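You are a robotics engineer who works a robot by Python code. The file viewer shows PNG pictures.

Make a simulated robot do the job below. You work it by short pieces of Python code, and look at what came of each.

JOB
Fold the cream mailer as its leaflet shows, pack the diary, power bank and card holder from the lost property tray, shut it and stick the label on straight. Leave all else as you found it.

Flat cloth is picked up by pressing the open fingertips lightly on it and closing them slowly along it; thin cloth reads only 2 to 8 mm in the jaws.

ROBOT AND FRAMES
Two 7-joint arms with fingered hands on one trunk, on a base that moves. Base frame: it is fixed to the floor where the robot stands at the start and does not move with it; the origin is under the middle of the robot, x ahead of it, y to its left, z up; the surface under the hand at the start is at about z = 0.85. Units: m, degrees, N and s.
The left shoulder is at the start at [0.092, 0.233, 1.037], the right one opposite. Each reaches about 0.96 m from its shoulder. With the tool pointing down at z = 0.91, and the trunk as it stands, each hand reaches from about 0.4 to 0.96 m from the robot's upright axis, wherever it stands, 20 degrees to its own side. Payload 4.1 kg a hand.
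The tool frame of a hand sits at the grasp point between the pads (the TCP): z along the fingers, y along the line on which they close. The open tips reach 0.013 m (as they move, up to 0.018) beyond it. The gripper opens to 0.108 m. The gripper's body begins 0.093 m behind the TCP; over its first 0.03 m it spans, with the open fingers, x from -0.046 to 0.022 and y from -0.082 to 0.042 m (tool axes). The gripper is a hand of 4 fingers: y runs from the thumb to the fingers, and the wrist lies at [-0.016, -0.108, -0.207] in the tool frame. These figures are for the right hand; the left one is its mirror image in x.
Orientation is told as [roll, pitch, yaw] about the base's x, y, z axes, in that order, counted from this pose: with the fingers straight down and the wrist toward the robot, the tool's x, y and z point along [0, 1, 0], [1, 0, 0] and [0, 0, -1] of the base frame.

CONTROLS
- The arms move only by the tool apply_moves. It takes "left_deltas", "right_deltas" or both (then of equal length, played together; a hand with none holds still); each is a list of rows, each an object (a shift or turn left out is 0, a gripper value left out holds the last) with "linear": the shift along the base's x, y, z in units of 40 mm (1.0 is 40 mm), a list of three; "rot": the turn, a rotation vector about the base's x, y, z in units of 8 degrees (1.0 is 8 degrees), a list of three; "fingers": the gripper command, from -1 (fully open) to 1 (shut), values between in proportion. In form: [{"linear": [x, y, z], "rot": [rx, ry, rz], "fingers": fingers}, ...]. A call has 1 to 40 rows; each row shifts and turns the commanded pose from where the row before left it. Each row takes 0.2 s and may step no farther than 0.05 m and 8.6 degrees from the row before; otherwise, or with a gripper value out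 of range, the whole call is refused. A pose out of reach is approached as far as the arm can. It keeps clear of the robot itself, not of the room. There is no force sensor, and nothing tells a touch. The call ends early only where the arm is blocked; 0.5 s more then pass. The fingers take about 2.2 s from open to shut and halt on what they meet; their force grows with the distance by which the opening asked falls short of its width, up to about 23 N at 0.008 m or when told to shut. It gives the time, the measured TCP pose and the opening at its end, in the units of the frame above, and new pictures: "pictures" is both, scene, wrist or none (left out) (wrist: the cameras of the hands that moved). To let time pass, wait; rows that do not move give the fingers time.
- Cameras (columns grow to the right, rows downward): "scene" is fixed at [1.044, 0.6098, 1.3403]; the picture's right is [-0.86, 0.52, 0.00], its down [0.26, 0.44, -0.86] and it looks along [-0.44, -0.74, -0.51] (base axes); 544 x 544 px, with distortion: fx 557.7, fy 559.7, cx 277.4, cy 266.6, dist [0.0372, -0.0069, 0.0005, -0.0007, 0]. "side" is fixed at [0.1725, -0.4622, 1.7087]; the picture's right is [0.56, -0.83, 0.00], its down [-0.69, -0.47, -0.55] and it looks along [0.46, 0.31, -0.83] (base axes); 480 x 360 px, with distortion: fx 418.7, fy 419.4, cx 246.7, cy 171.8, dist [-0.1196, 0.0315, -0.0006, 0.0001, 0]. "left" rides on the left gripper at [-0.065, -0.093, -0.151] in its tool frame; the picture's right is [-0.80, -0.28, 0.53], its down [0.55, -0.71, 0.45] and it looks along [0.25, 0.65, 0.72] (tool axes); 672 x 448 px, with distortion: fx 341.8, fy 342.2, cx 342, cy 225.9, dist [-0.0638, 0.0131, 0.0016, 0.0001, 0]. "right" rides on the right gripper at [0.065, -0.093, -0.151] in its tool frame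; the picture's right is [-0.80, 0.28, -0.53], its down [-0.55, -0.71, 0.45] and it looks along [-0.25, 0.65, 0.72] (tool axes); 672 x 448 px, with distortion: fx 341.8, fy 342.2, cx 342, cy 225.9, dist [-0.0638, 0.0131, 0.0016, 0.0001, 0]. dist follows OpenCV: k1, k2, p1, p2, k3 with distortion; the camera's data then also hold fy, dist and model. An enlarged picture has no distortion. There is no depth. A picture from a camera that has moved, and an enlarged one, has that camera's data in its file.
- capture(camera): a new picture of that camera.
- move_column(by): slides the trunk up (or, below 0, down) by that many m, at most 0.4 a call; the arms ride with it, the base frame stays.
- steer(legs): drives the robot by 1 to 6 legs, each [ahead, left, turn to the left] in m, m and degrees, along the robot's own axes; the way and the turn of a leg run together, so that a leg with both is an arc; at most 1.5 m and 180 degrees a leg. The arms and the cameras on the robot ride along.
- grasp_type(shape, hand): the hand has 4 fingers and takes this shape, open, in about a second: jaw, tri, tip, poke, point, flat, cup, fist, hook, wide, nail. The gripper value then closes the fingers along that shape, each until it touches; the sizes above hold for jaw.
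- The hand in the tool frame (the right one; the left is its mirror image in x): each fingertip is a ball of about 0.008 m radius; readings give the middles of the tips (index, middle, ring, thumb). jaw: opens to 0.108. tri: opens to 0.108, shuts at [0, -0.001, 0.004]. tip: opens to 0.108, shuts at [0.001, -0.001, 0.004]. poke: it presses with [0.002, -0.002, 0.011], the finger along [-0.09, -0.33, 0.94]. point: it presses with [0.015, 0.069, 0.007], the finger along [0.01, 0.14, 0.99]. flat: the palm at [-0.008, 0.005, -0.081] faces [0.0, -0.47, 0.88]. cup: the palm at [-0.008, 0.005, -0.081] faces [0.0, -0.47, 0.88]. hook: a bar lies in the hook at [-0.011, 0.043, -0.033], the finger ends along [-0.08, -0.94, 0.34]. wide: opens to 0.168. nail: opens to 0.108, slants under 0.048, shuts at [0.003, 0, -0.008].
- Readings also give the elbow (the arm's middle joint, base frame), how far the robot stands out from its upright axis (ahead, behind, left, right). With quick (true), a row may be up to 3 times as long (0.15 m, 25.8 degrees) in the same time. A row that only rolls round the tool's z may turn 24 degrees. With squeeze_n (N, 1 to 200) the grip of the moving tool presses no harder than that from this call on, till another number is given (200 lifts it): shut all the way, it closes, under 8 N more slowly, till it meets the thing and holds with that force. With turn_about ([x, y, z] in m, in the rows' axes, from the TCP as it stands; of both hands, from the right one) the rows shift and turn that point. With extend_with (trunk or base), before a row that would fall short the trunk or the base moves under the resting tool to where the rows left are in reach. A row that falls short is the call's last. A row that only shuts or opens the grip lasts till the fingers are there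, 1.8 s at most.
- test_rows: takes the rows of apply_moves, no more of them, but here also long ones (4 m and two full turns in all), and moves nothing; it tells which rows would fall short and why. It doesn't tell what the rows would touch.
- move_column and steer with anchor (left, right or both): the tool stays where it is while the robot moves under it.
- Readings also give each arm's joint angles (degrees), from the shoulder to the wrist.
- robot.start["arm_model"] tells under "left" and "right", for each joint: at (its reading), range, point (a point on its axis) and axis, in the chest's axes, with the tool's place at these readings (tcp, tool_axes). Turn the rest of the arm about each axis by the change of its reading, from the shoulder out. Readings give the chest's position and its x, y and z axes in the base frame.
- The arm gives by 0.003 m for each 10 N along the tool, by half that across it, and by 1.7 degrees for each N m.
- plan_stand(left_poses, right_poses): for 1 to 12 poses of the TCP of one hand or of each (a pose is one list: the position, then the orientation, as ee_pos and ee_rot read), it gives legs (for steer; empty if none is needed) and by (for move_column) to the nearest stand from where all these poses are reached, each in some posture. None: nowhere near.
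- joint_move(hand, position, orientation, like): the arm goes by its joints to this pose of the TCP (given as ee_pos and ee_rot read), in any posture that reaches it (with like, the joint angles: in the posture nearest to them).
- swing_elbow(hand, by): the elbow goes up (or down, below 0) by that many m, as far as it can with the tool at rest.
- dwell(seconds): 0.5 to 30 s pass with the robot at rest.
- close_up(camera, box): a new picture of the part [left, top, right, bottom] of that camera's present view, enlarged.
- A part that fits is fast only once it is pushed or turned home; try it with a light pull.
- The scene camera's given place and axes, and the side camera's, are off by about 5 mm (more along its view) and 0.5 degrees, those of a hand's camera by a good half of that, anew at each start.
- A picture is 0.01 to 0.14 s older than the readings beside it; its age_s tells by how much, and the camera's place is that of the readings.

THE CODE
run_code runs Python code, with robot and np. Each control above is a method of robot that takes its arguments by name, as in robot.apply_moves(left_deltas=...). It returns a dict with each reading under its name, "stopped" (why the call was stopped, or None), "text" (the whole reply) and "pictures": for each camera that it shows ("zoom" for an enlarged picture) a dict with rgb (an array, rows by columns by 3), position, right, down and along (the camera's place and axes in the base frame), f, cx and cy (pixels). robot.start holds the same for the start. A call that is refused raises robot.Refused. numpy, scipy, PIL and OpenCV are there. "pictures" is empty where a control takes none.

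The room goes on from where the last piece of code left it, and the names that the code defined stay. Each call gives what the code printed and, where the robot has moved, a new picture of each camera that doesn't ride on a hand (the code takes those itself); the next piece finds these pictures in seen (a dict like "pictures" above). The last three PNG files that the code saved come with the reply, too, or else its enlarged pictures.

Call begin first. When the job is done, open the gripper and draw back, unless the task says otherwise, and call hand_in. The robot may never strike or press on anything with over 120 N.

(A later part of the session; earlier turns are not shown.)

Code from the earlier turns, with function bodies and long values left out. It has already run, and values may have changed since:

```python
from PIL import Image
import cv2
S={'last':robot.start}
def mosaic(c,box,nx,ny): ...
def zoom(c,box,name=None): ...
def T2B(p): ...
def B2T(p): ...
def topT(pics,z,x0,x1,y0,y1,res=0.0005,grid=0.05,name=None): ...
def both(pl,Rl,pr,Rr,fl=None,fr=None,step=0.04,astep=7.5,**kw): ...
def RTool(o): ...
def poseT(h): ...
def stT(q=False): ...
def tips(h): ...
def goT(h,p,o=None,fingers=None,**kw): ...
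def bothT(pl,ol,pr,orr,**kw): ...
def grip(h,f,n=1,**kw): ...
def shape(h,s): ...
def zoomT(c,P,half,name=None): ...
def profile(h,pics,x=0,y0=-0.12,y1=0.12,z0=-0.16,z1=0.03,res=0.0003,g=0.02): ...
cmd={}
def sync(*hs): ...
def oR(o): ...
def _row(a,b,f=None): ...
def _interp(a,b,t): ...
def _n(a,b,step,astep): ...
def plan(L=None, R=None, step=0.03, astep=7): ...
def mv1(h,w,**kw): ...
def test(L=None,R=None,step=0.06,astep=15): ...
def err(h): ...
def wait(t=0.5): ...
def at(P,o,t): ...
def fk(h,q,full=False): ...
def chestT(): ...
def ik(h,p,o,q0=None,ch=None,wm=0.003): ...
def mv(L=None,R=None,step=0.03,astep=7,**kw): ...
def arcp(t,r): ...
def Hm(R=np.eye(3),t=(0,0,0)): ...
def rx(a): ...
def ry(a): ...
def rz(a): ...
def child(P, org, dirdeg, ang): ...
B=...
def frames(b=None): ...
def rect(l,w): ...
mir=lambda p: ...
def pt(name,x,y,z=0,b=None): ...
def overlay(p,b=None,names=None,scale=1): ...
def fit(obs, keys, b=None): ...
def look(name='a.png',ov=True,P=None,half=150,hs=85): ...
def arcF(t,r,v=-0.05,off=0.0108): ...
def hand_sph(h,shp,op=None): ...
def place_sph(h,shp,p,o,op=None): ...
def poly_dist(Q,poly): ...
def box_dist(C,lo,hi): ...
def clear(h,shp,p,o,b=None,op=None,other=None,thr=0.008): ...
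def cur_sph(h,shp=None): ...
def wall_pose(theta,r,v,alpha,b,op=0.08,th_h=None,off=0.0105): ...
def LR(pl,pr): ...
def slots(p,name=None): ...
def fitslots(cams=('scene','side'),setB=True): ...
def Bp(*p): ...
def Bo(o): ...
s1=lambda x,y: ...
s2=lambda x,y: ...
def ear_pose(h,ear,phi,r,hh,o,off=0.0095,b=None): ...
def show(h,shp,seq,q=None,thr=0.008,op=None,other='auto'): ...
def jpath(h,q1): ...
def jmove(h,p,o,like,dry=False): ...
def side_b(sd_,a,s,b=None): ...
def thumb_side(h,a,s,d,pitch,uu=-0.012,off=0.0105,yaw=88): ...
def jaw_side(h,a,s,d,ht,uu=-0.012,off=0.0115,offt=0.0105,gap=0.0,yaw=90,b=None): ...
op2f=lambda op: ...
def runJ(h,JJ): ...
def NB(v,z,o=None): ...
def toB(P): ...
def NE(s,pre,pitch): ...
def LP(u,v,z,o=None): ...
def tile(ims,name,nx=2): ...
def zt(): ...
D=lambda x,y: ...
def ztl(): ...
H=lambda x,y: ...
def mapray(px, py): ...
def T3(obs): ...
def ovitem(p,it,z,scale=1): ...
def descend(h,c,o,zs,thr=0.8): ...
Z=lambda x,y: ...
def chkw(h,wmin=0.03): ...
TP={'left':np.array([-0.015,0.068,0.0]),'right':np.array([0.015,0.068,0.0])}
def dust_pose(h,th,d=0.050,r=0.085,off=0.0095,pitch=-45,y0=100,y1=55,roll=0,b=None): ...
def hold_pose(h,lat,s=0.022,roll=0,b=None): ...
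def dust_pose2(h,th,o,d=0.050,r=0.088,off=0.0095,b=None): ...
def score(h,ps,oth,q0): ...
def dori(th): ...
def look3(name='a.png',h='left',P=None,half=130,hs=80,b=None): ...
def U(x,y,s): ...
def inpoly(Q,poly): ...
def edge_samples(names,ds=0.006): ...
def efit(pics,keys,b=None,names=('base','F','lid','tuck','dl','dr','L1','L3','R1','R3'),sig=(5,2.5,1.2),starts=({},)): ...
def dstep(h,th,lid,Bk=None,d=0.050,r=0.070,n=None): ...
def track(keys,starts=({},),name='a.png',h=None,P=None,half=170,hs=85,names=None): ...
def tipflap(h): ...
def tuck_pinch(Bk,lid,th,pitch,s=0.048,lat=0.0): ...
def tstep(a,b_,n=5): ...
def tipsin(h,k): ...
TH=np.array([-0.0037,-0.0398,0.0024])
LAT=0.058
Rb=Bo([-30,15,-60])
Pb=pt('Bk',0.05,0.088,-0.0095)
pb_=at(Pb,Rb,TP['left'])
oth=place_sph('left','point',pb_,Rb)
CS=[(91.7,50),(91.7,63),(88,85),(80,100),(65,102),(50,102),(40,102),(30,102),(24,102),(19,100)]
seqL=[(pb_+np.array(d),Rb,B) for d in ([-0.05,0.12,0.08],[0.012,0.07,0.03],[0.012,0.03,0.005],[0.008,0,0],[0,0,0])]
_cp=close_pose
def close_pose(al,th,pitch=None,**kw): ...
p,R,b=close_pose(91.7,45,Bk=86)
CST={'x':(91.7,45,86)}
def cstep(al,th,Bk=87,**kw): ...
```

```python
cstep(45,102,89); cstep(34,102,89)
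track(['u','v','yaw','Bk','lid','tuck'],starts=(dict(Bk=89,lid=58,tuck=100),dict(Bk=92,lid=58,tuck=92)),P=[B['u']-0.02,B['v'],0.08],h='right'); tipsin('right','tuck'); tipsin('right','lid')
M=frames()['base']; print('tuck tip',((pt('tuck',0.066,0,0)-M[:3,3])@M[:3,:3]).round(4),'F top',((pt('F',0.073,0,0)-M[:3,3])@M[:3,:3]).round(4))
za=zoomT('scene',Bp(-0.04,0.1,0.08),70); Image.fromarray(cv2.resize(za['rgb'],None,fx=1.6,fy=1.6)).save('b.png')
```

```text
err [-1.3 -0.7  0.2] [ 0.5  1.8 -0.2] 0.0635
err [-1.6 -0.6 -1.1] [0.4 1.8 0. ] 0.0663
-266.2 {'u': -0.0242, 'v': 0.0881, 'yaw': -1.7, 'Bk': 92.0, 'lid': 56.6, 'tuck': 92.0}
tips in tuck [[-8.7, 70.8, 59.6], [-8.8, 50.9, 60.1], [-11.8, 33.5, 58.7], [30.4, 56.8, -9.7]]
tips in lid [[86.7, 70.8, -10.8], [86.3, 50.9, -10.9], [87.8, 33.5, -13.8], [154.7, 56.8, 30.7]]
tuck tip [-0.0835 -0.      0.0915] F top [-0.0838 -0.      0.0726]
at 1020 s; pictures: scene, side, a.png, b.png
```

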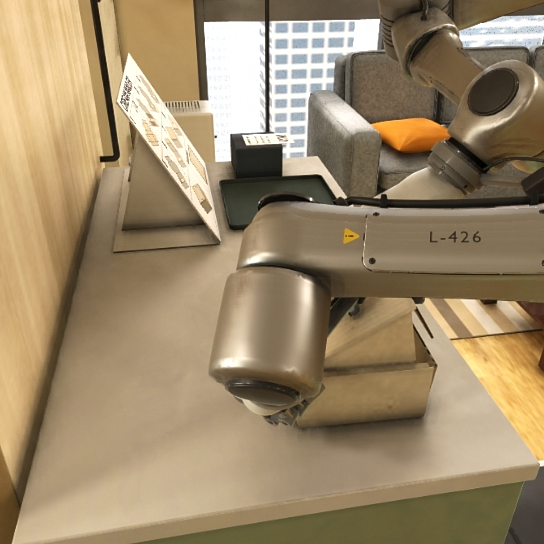

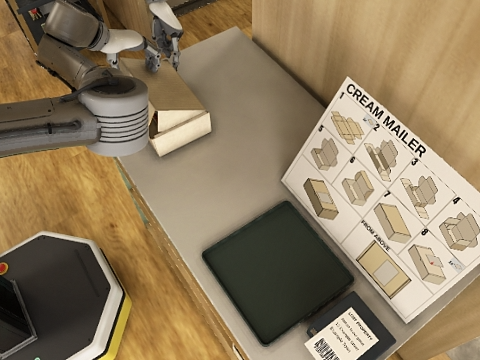

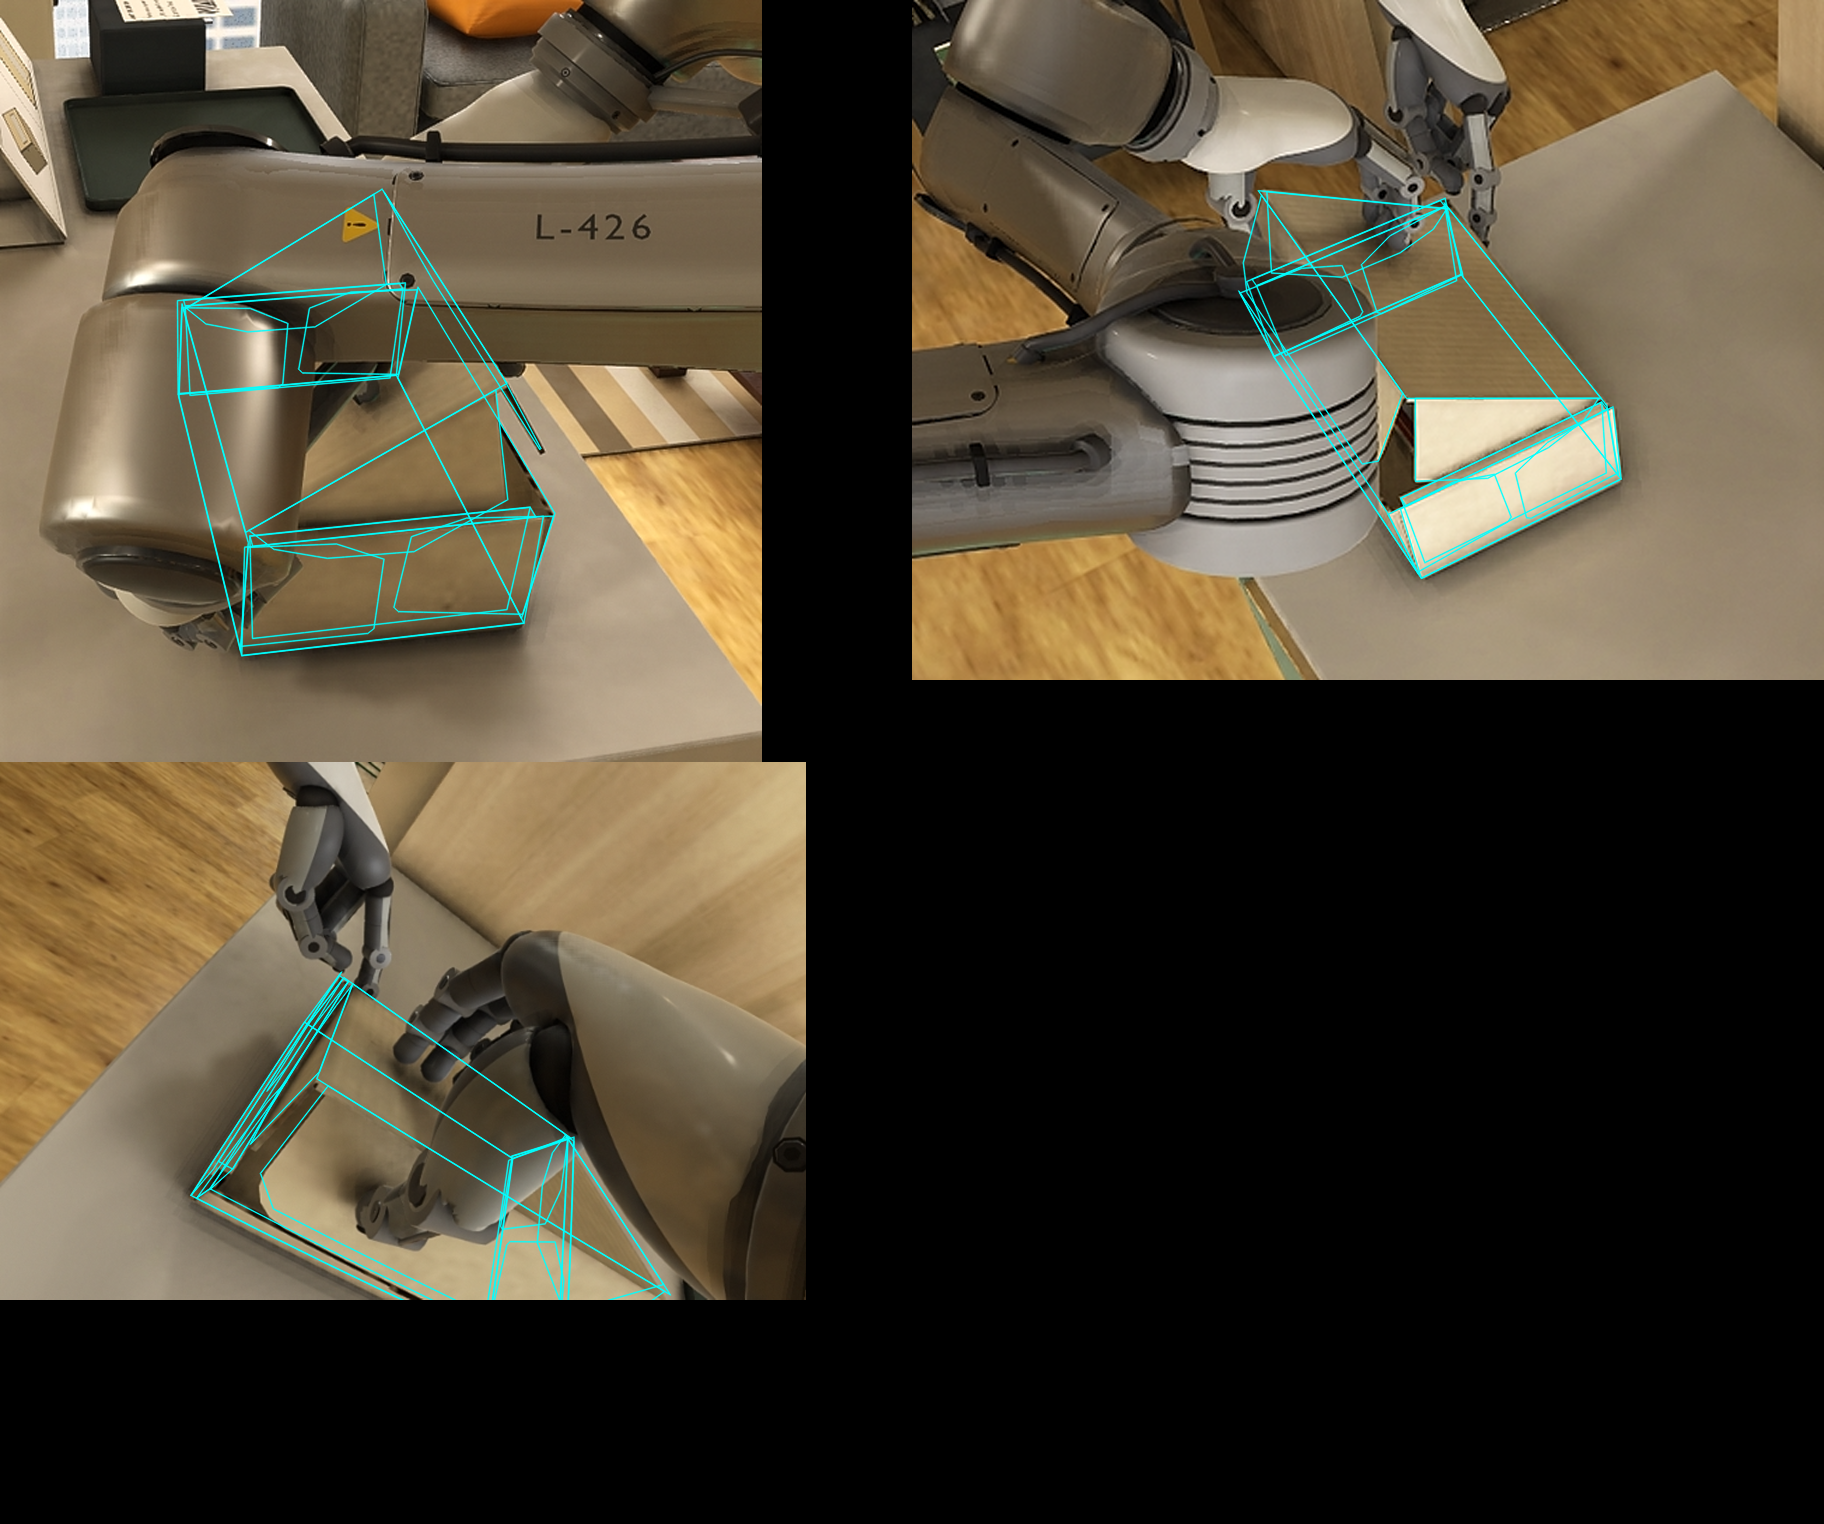

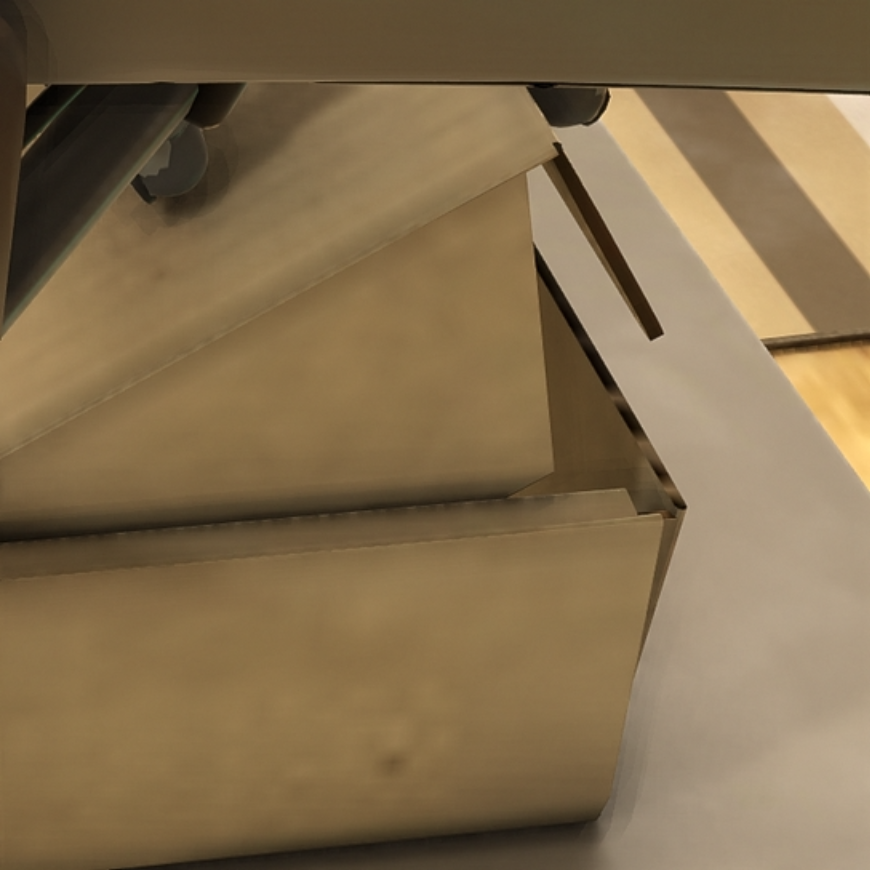

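```python
p,R,b=close_pose(32,105,Bk=92,s=0.031)
print(p-cmd['right'][0])
mv(R=[(p,R)],step=0.003,astep=2); wait(); CST['x']=(32,105,92); print(err('right'),err('left'),S['last']['right_width'])
track(['u','v','yaw','Bk','lid','tuck'],starts=(dict(tuck=102),dict(tuck=96,u=-0.021)),P=[B['u']-0.02,B['v'],0.08],h='right'); tipsin('right','tuck'); tipsin('right','lid')
def gap():
    M=frames()['base']; print('tuck tip',((pt('tuck',0.066,0,0)-M[:3,3])@M[:3,:3]).round(4),'F top',((pt('F',0.073,0,0)-M[:3,3])@M[:3,:3]).round(4))
    za=zoomT('scene',Bp(-0.04,0.1,0.08),70); Image.fromarray(cv2.resize(za['rgb'],None,fx=1.6,fy=1.6)).save('b.png')
gap()
```

```text
[ 0.0041  0.0001 -0.0037]
[-1.1 -1.2 -0.4] [0.6 1.8 0.2] 0.0658
-270.6 {'u': -0.0223, 'v': 0.0872, 'yaw': -1.6, 'Bk': 92.1, 'lid': 57.2, 'tuck': 97.7}
tips in tuck [[-3.6, 70.9, 63.9], [-3.5, 51.0, 64.1], [-6.5, 33.6, 62.8], [30.5, 57.7, -9.2]]
tips in lid [[83.2, 70.9, -12.1], [82.9, 51.0, -12.1], [84.6, 33.6, -14.8], [151.0, 57.7, 31.5]]
tuck tip [-0.078  -0.      0.0868] F top [-0.0838  0.      0.0726]
at 1021 s; pictures: scene, side, a.png, b.png
```

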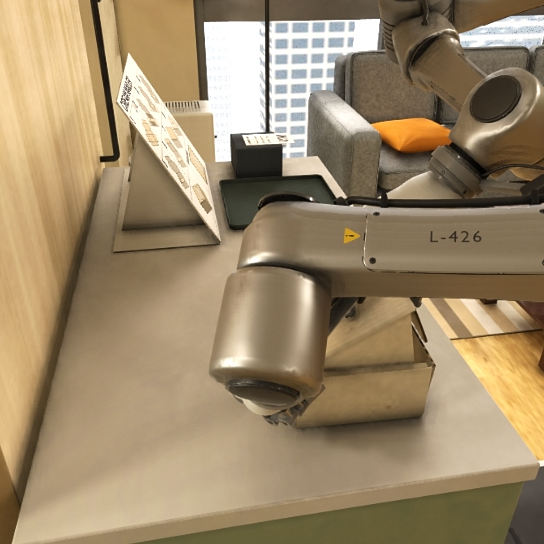

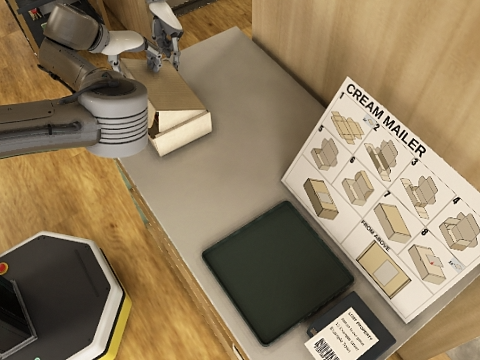

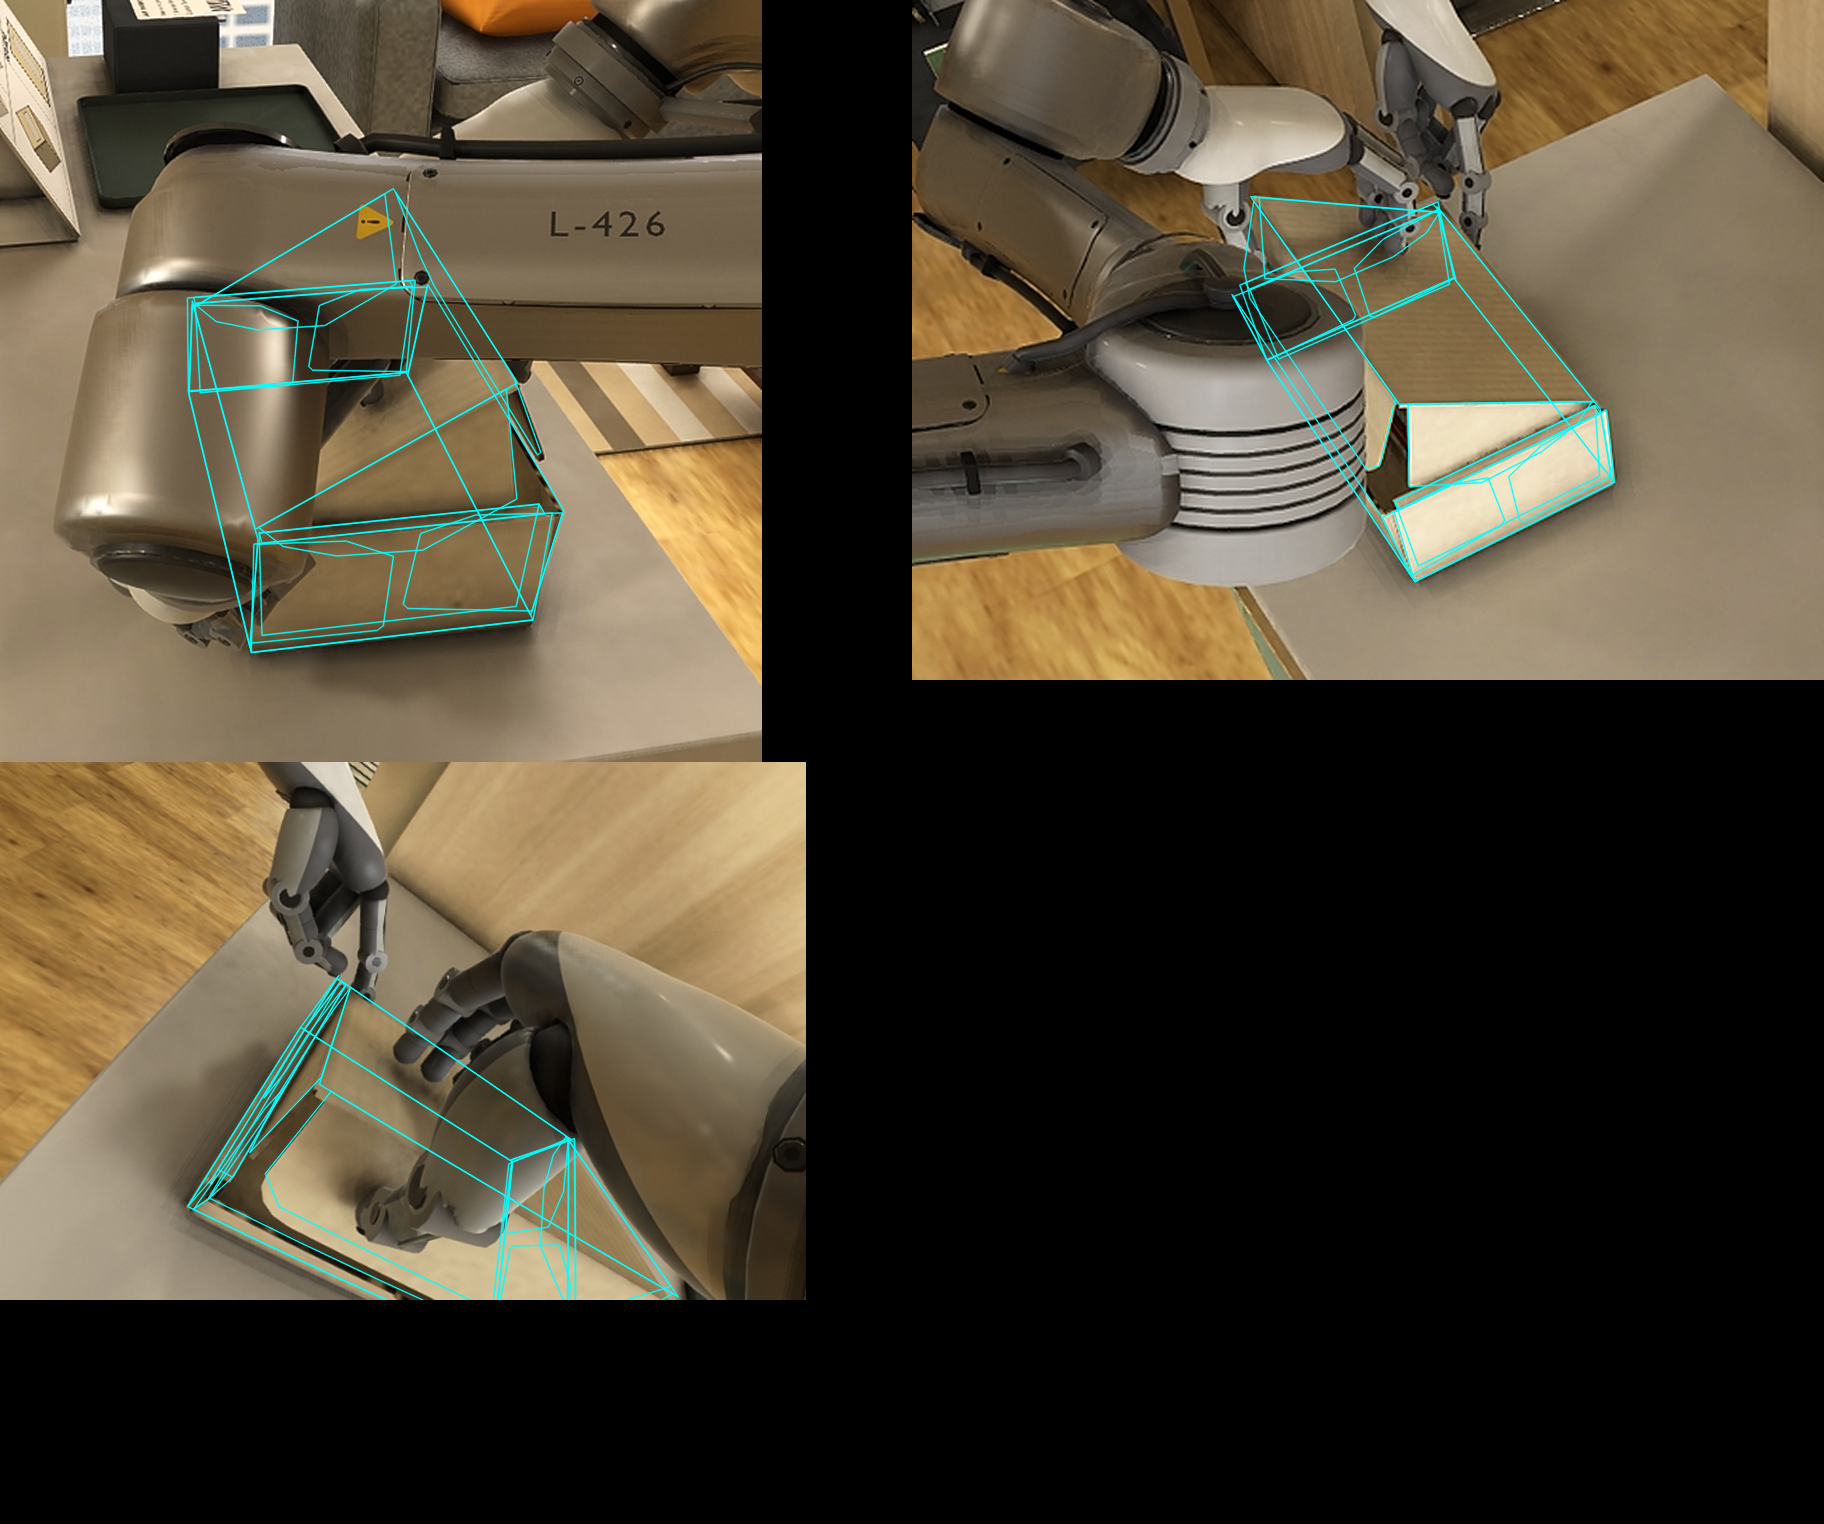

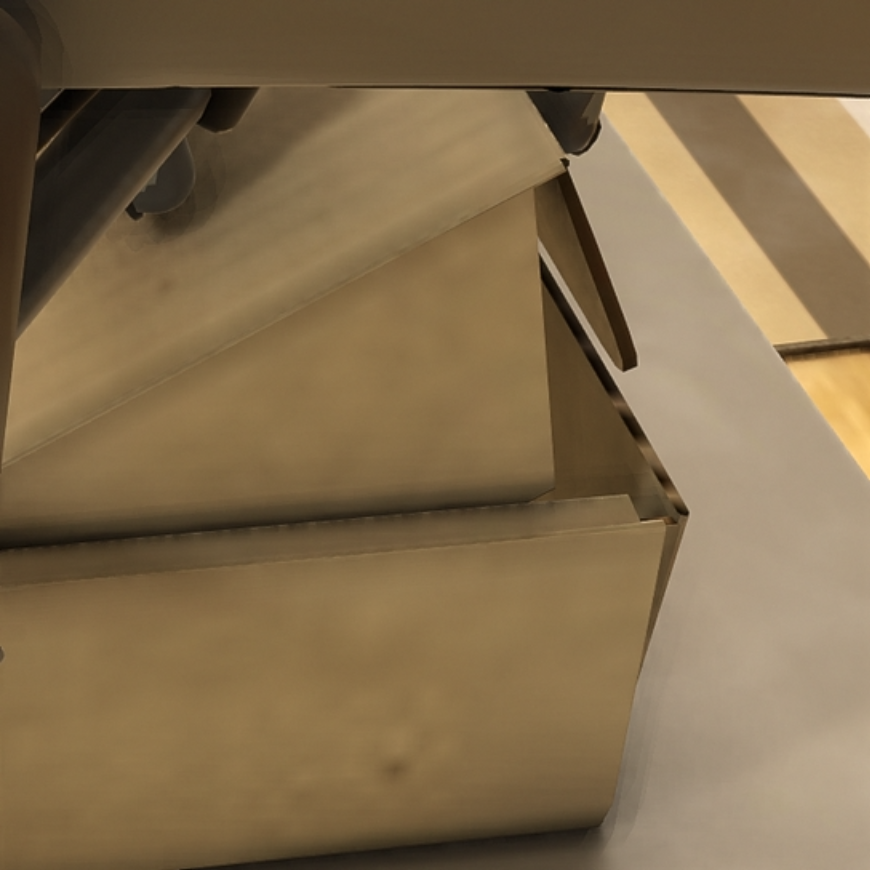

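```python
p,R,b=close_pose(32,109,Bk=92,s=0.031)
print(p-cmd['right'][0])
mv(R=[(p,R)],step=0.003,astep=2); wait(); CST['x']=(32,109,92)
cstep(29,109,92,s=0.031)
track(['u','v','yaw','Bk','lid','tuck'],starts=(dict(tuck=103,lid=60),dict(tuck=99,u=-0.021,lid=60)),P=[B['u']-0.02,B['v'],0.08],h='right'); tipsin('right','tuck'); tipsin('right','lid'); gap()
```

```text
[ 0.0038 -0.001  -0.0012]
err [-0.8 -1.  -0.8] [ 2.3  1.1 -0.3] 0.0652
-271.7 {'u': -0.0212, 'v': 0.0868, 'yaw': -1.6, 'Bk': 91.7, 'lid': 60.7, 'tuck': 104.1}
tips in tuck [[4.1, 70.5, 66.9], [4.2, 50.6, 67.1], [1.1, 33.2, 66.1], [29.4, 57.7, -8.6]]
tips in lid [[80.1, 70.5, -12.3], [79.9, 50.6, -12.3], [81.6, 33.2, -15.0], [147.2, 57.7, 30.6]]
tuck tip [-0.071   0.      0.0764] F top [-0.0838  0.      0.0726]
at 1024 s; pictures: scene, side, a.png, b.png
```

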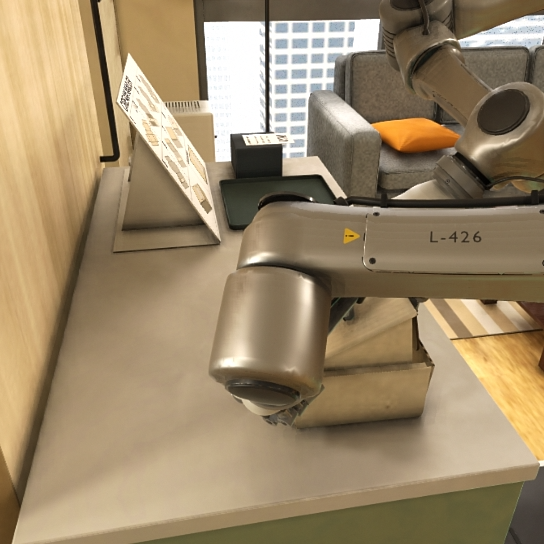

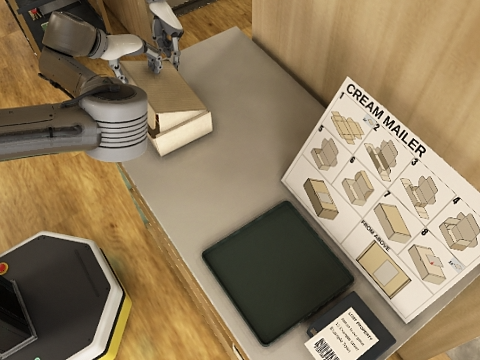

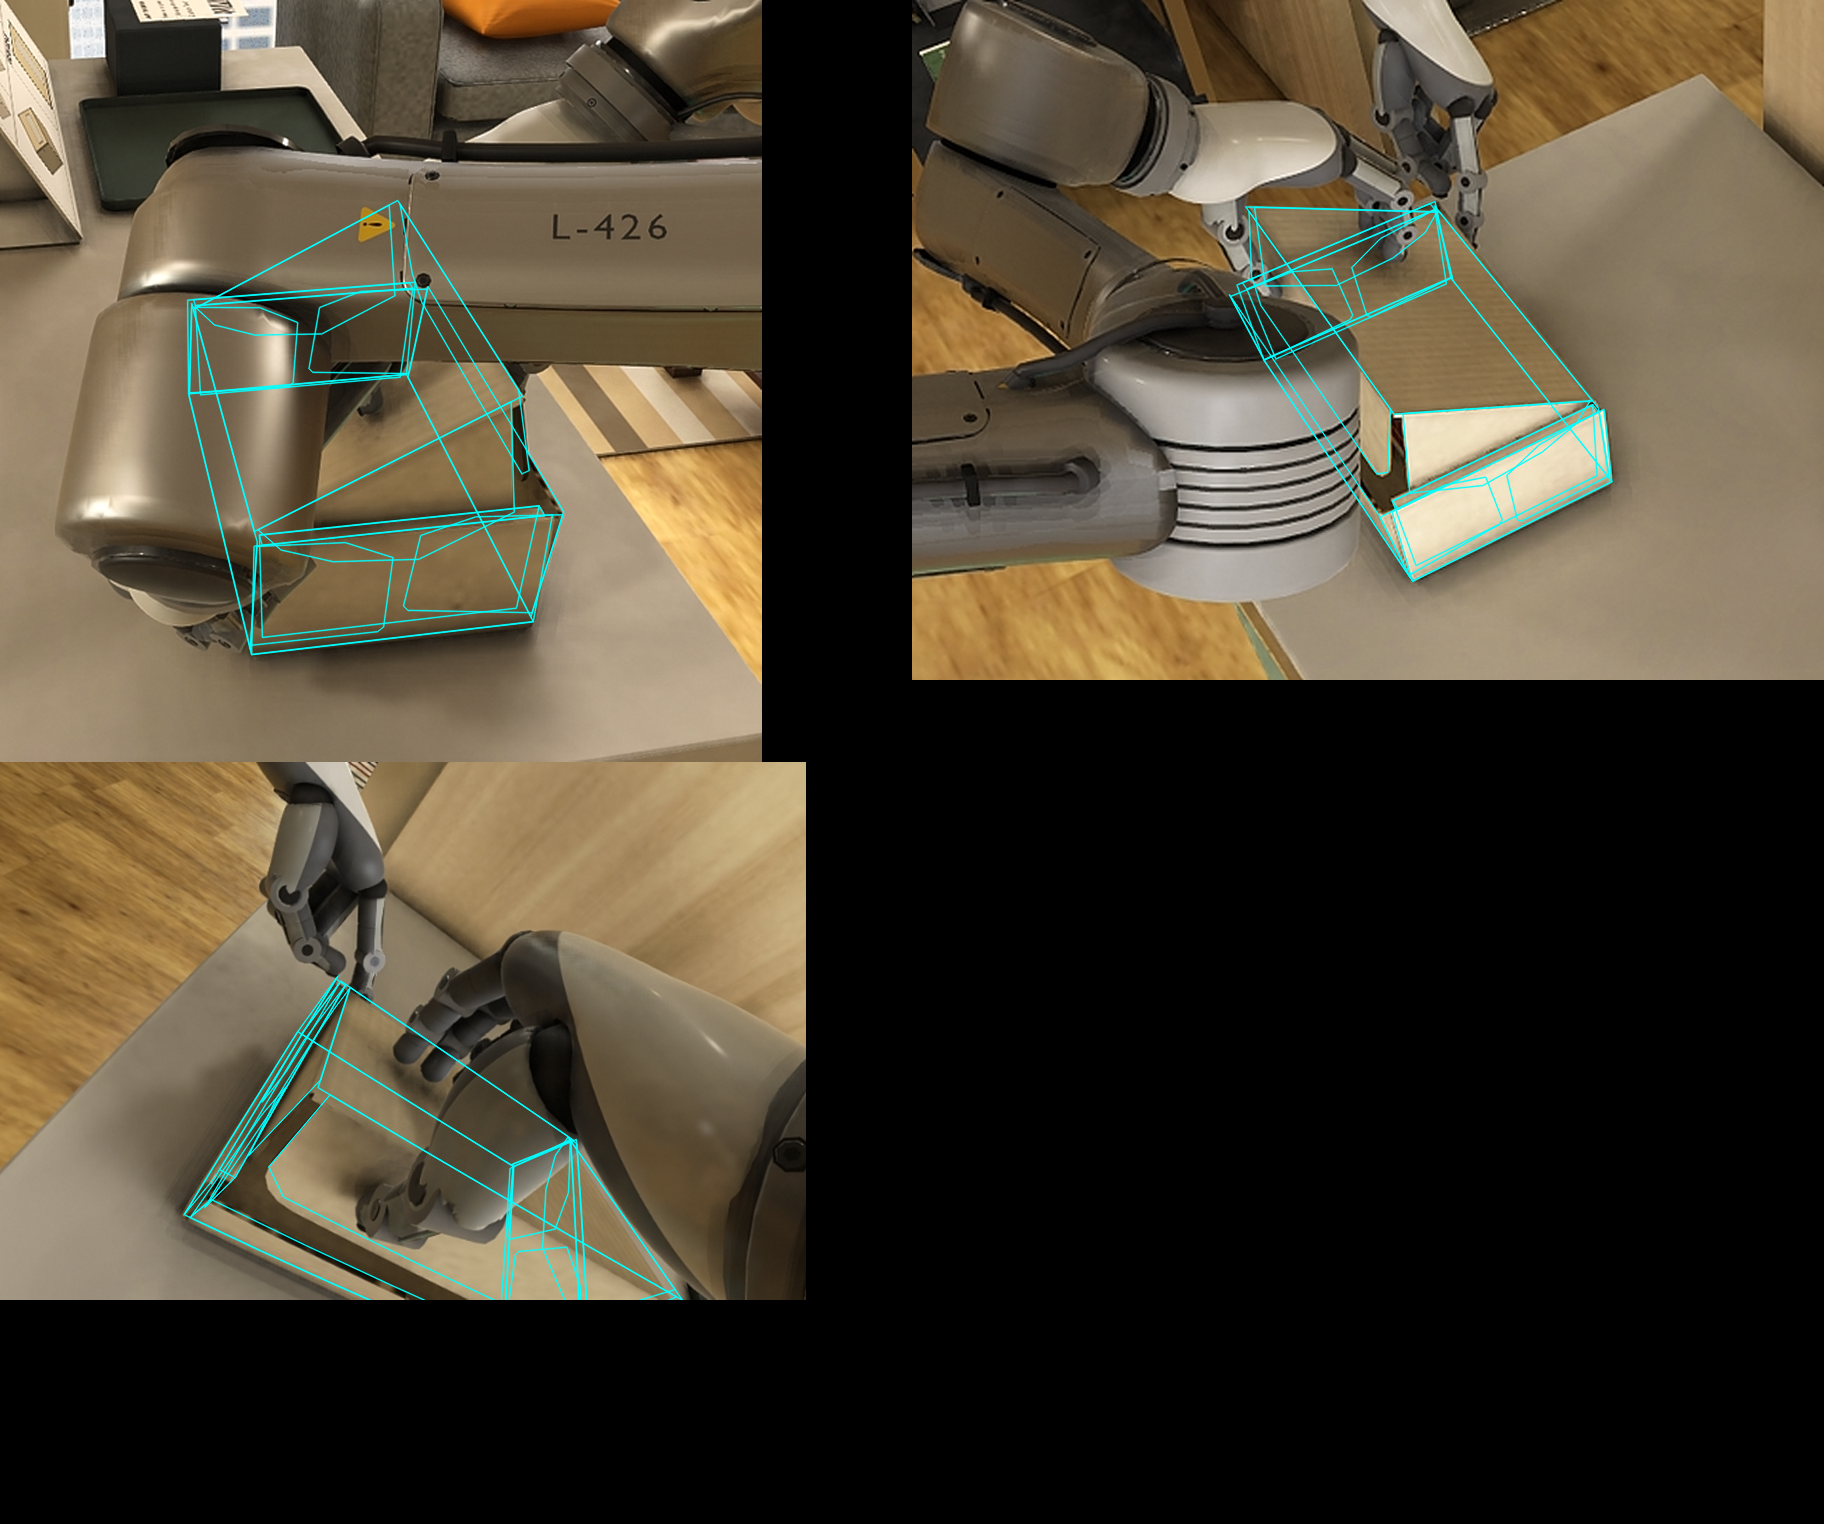

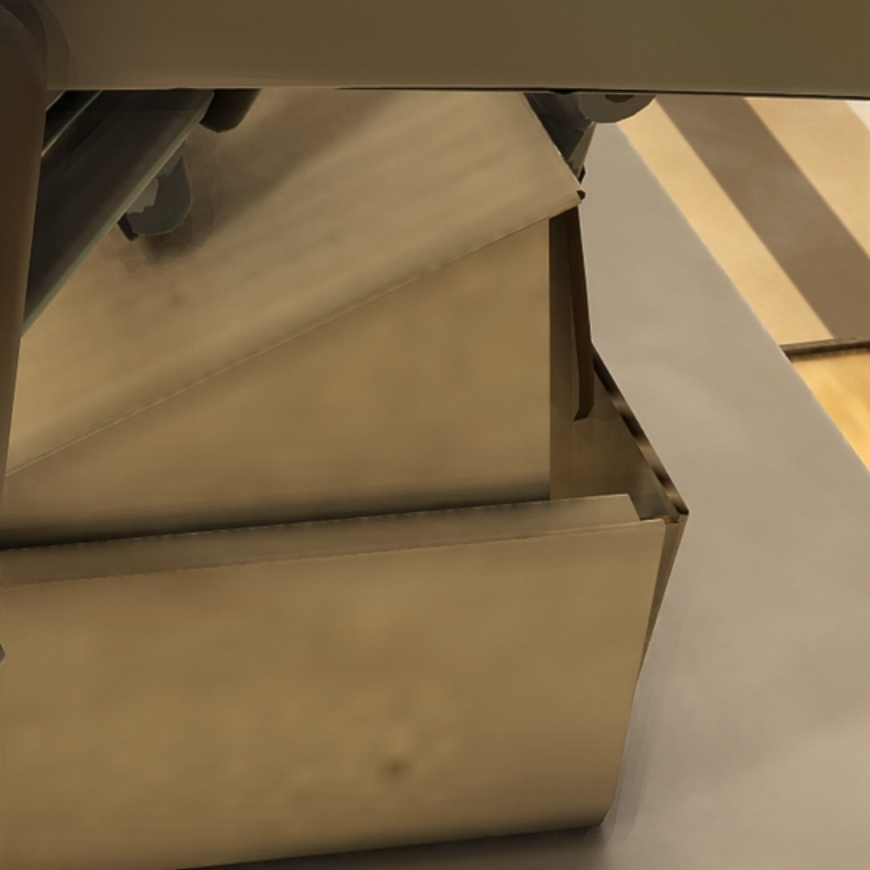

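```python
CST['x']=(29,107,92)
cstep(21.5,105,92,s=0.031)
track(['u','v','yaw','Bk','lid','tuck'],starts=(dict(tuck=101,lid=68),),P=[B['u']-0.02,B['v'],0.08],h='right'); tipsin('right','tuck'); tipsin('right','lid'); gap()
print(tips('right'))
```

```text
err [-1.7 -0.1  0.1] [ 2.7  1.8 -0.8] 0.0651
-274.3 {'u': -0.0208, 'v': 0.087, 'yaw': -1.8, 'Bk': 92.1, 'lid': 66.7, 'tuck': 115.6}
tips in tuck [[16.6, 70.8, 61.6], [16.7, 50.9, 62.0], [13.5, 33.5, 61.7], [27.9, 57.0, -16.9]]
tips in lid [[83.2, 70.8, -11.7], [82.9, 50.9, -11.7], [84.5, 33.5, -14.5], [149.2, 57.0, 32.5]]
tuck tip [-0.0577  0.      0.0601] F top [-0.0838 -0.      0.0726]
[[-0.0186  0.1578  0.116 ]
 [-0.0189  0.1379  0.116 ]
 [-0.0199  0.1206  0.1191]
 [-0.0965  0.1464  0.0988]]
at 1026 s; pictures: scene, side, a.png, b.png
```

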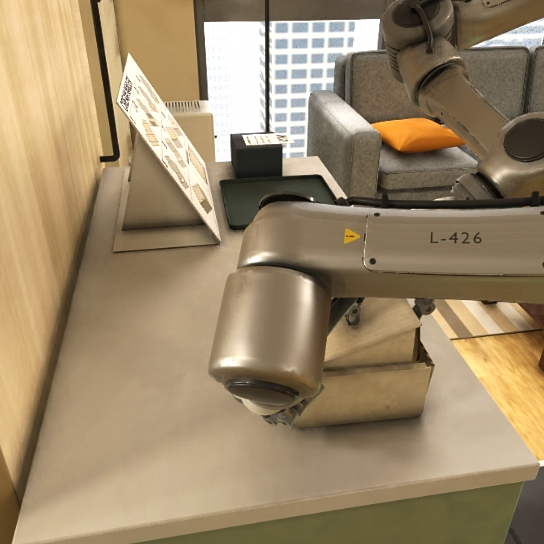

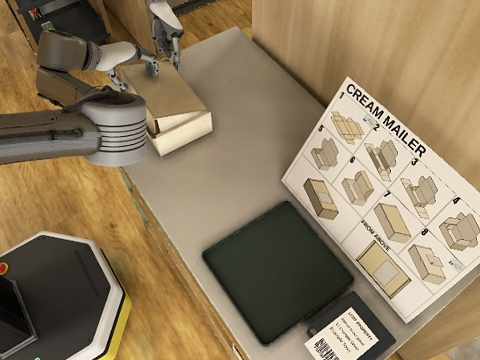

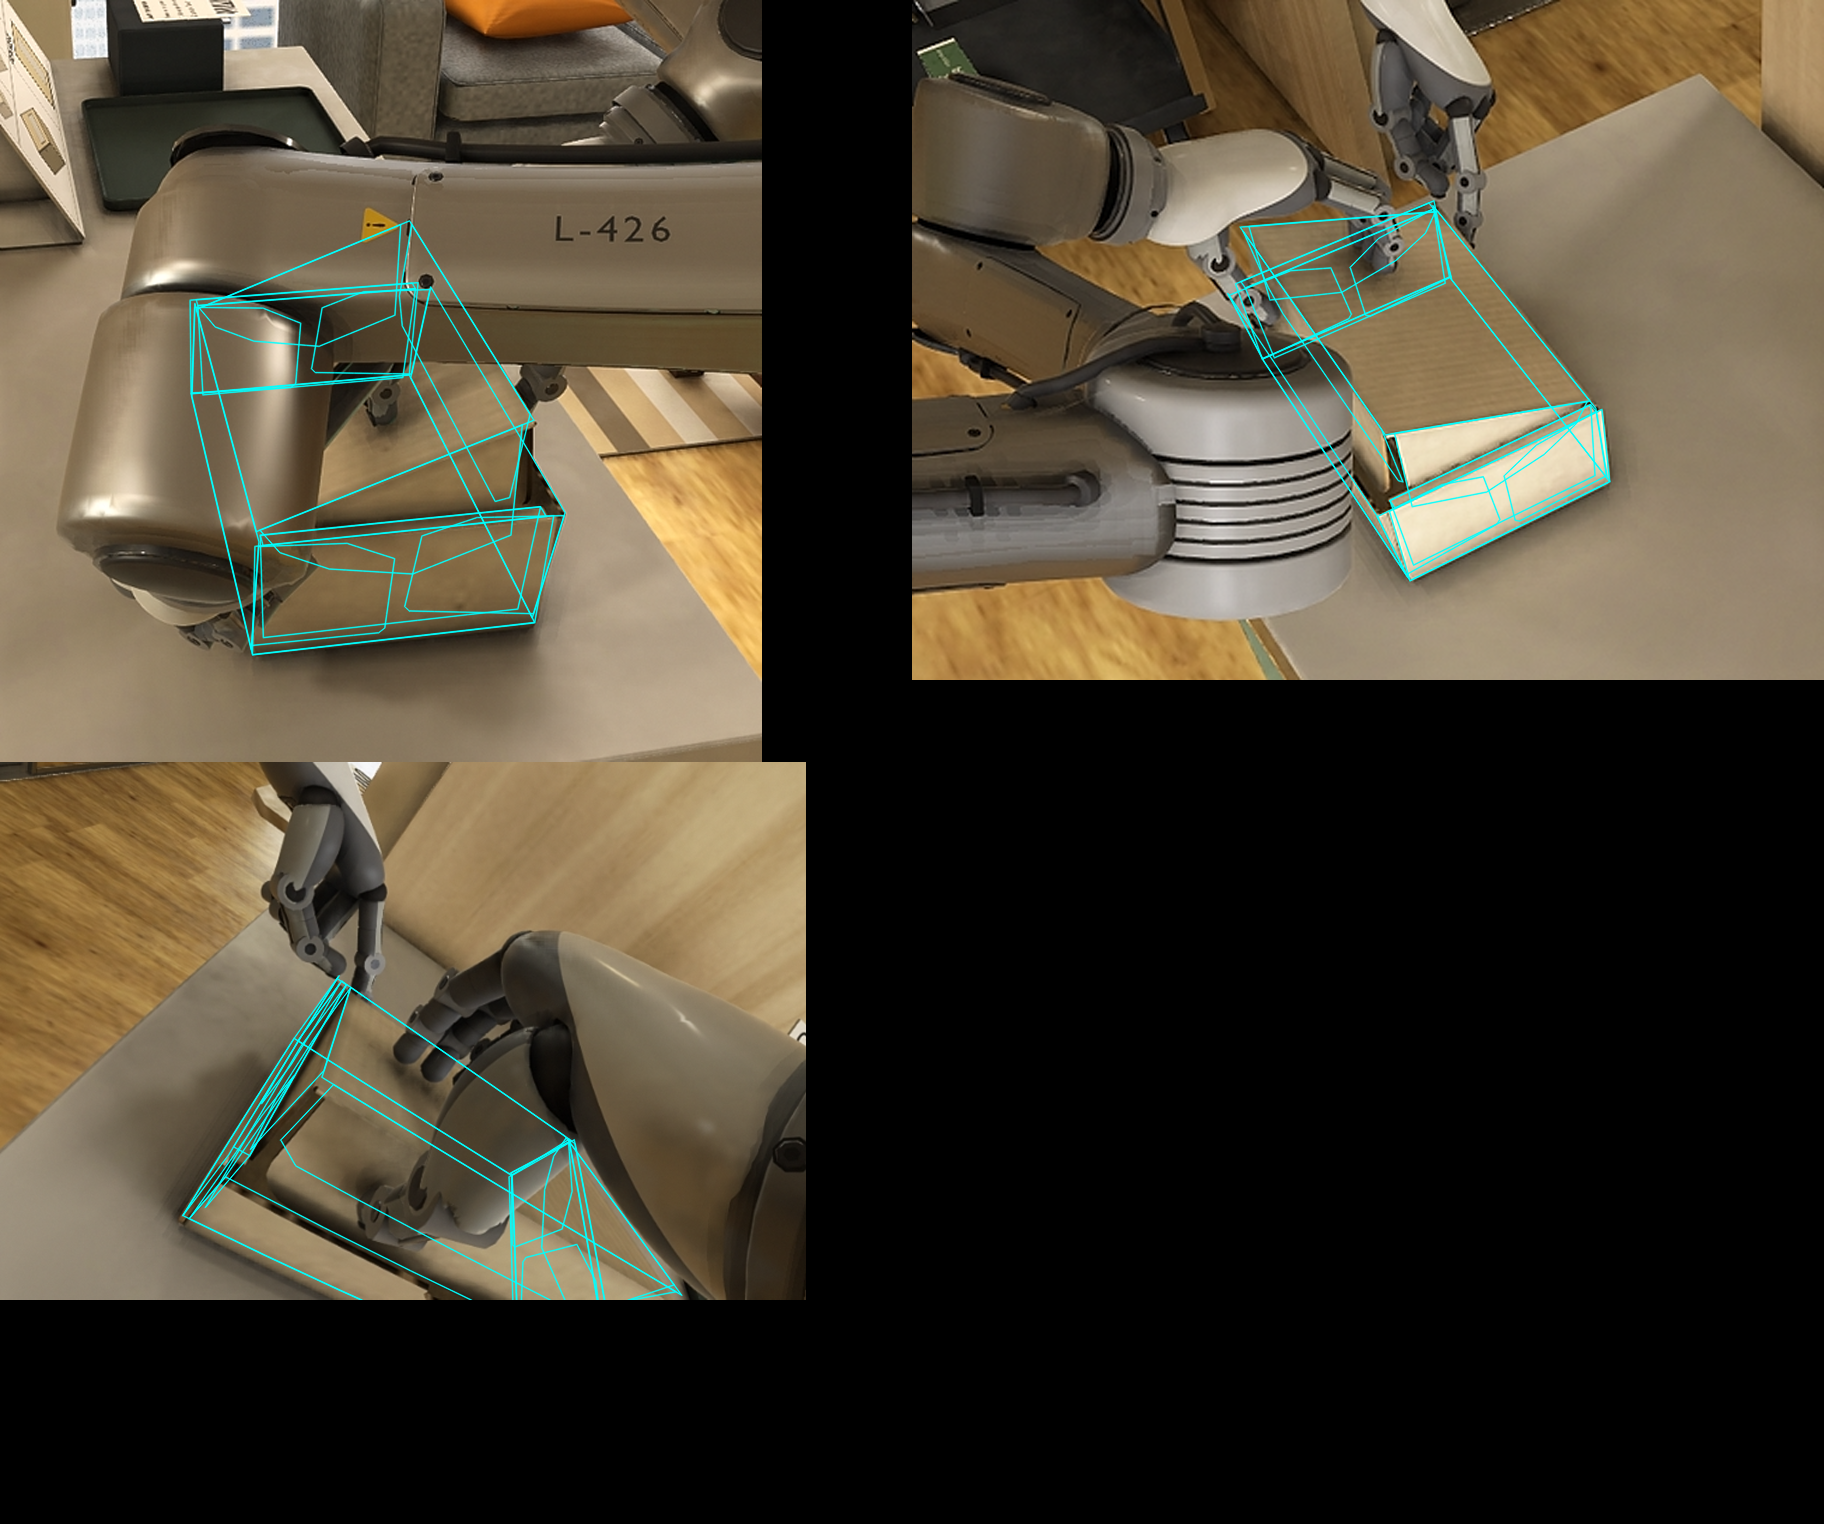

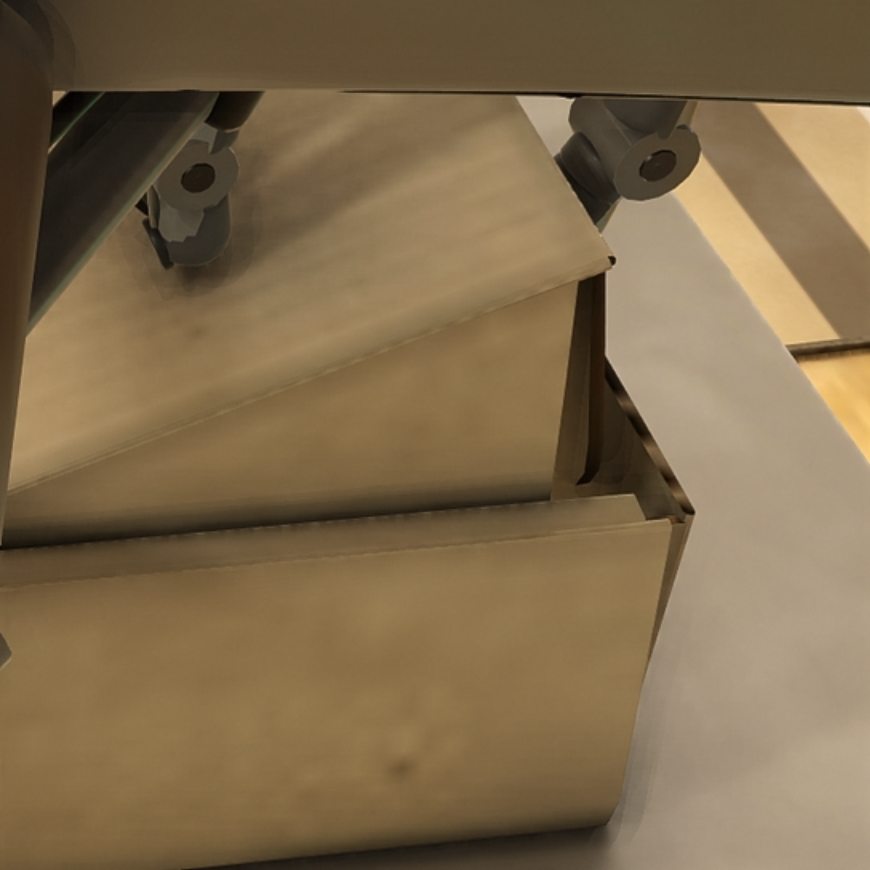

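```python
B['tuck']=100
cstep(19,103,92,s=0.031)
TF=np.array([0,0.0394,0.004])
def lid_pose(al,pitch,x=0.083,Bk=91,lat=LAT+0.003,off=0.0105):
    b=dict(B,Bk=Bk,lid=180-al-Bk); R=Bo([0,pitch,0])
    return at(pt('lid',x,lat,-off,b),R,TF),R,b
print(cmd['right'][0]+cmd['right'][1]@TF, lid_pose(18,-16,Bk=92)[0]+lid_pose(18,-16)[1]@TF)
mv(R=[lid_pose(al,pi,Bk=92)[:2] for al,pi in ((18,-12),(17,-5),(16,3),(15,10))],step=0.005,astep=3); wait(); print(err('right'))
track(['u','v','yaw','Bk','lid','F'],starts=(dict(tuck=92,lid=73),),P=[B['u']-0.02,B['v'],0.08],h='right'); tipsin('right','lid'); gap()
```

```text
err [-1.2 -1.2 -1.2] [ 2.8  1.9 -0.9] 0.0631
[-0.0196  0.1487  0.1129] [-0.0212  0.1481  0.1106]
[-1.4 -0.5 -0.4]
-244.1 {'u': -0.0231, 'v': 0.0869, 'yaw': -0.7, 'Bk': 92.5, 'lid': 71.5, 'F': 84.6}
tips in lid [[80.1, 70.4, -9.7], [81.0, 50.4, -9.6], [80.6, 33.1, -12.8], [159.4, 58.1, -2.4]]
tuck tip [-0.0744 -0.      0.0477] F top [-0.0829  0.      0.0727]
at 1030 s; pictures: scene, side, a.png, b.png
```

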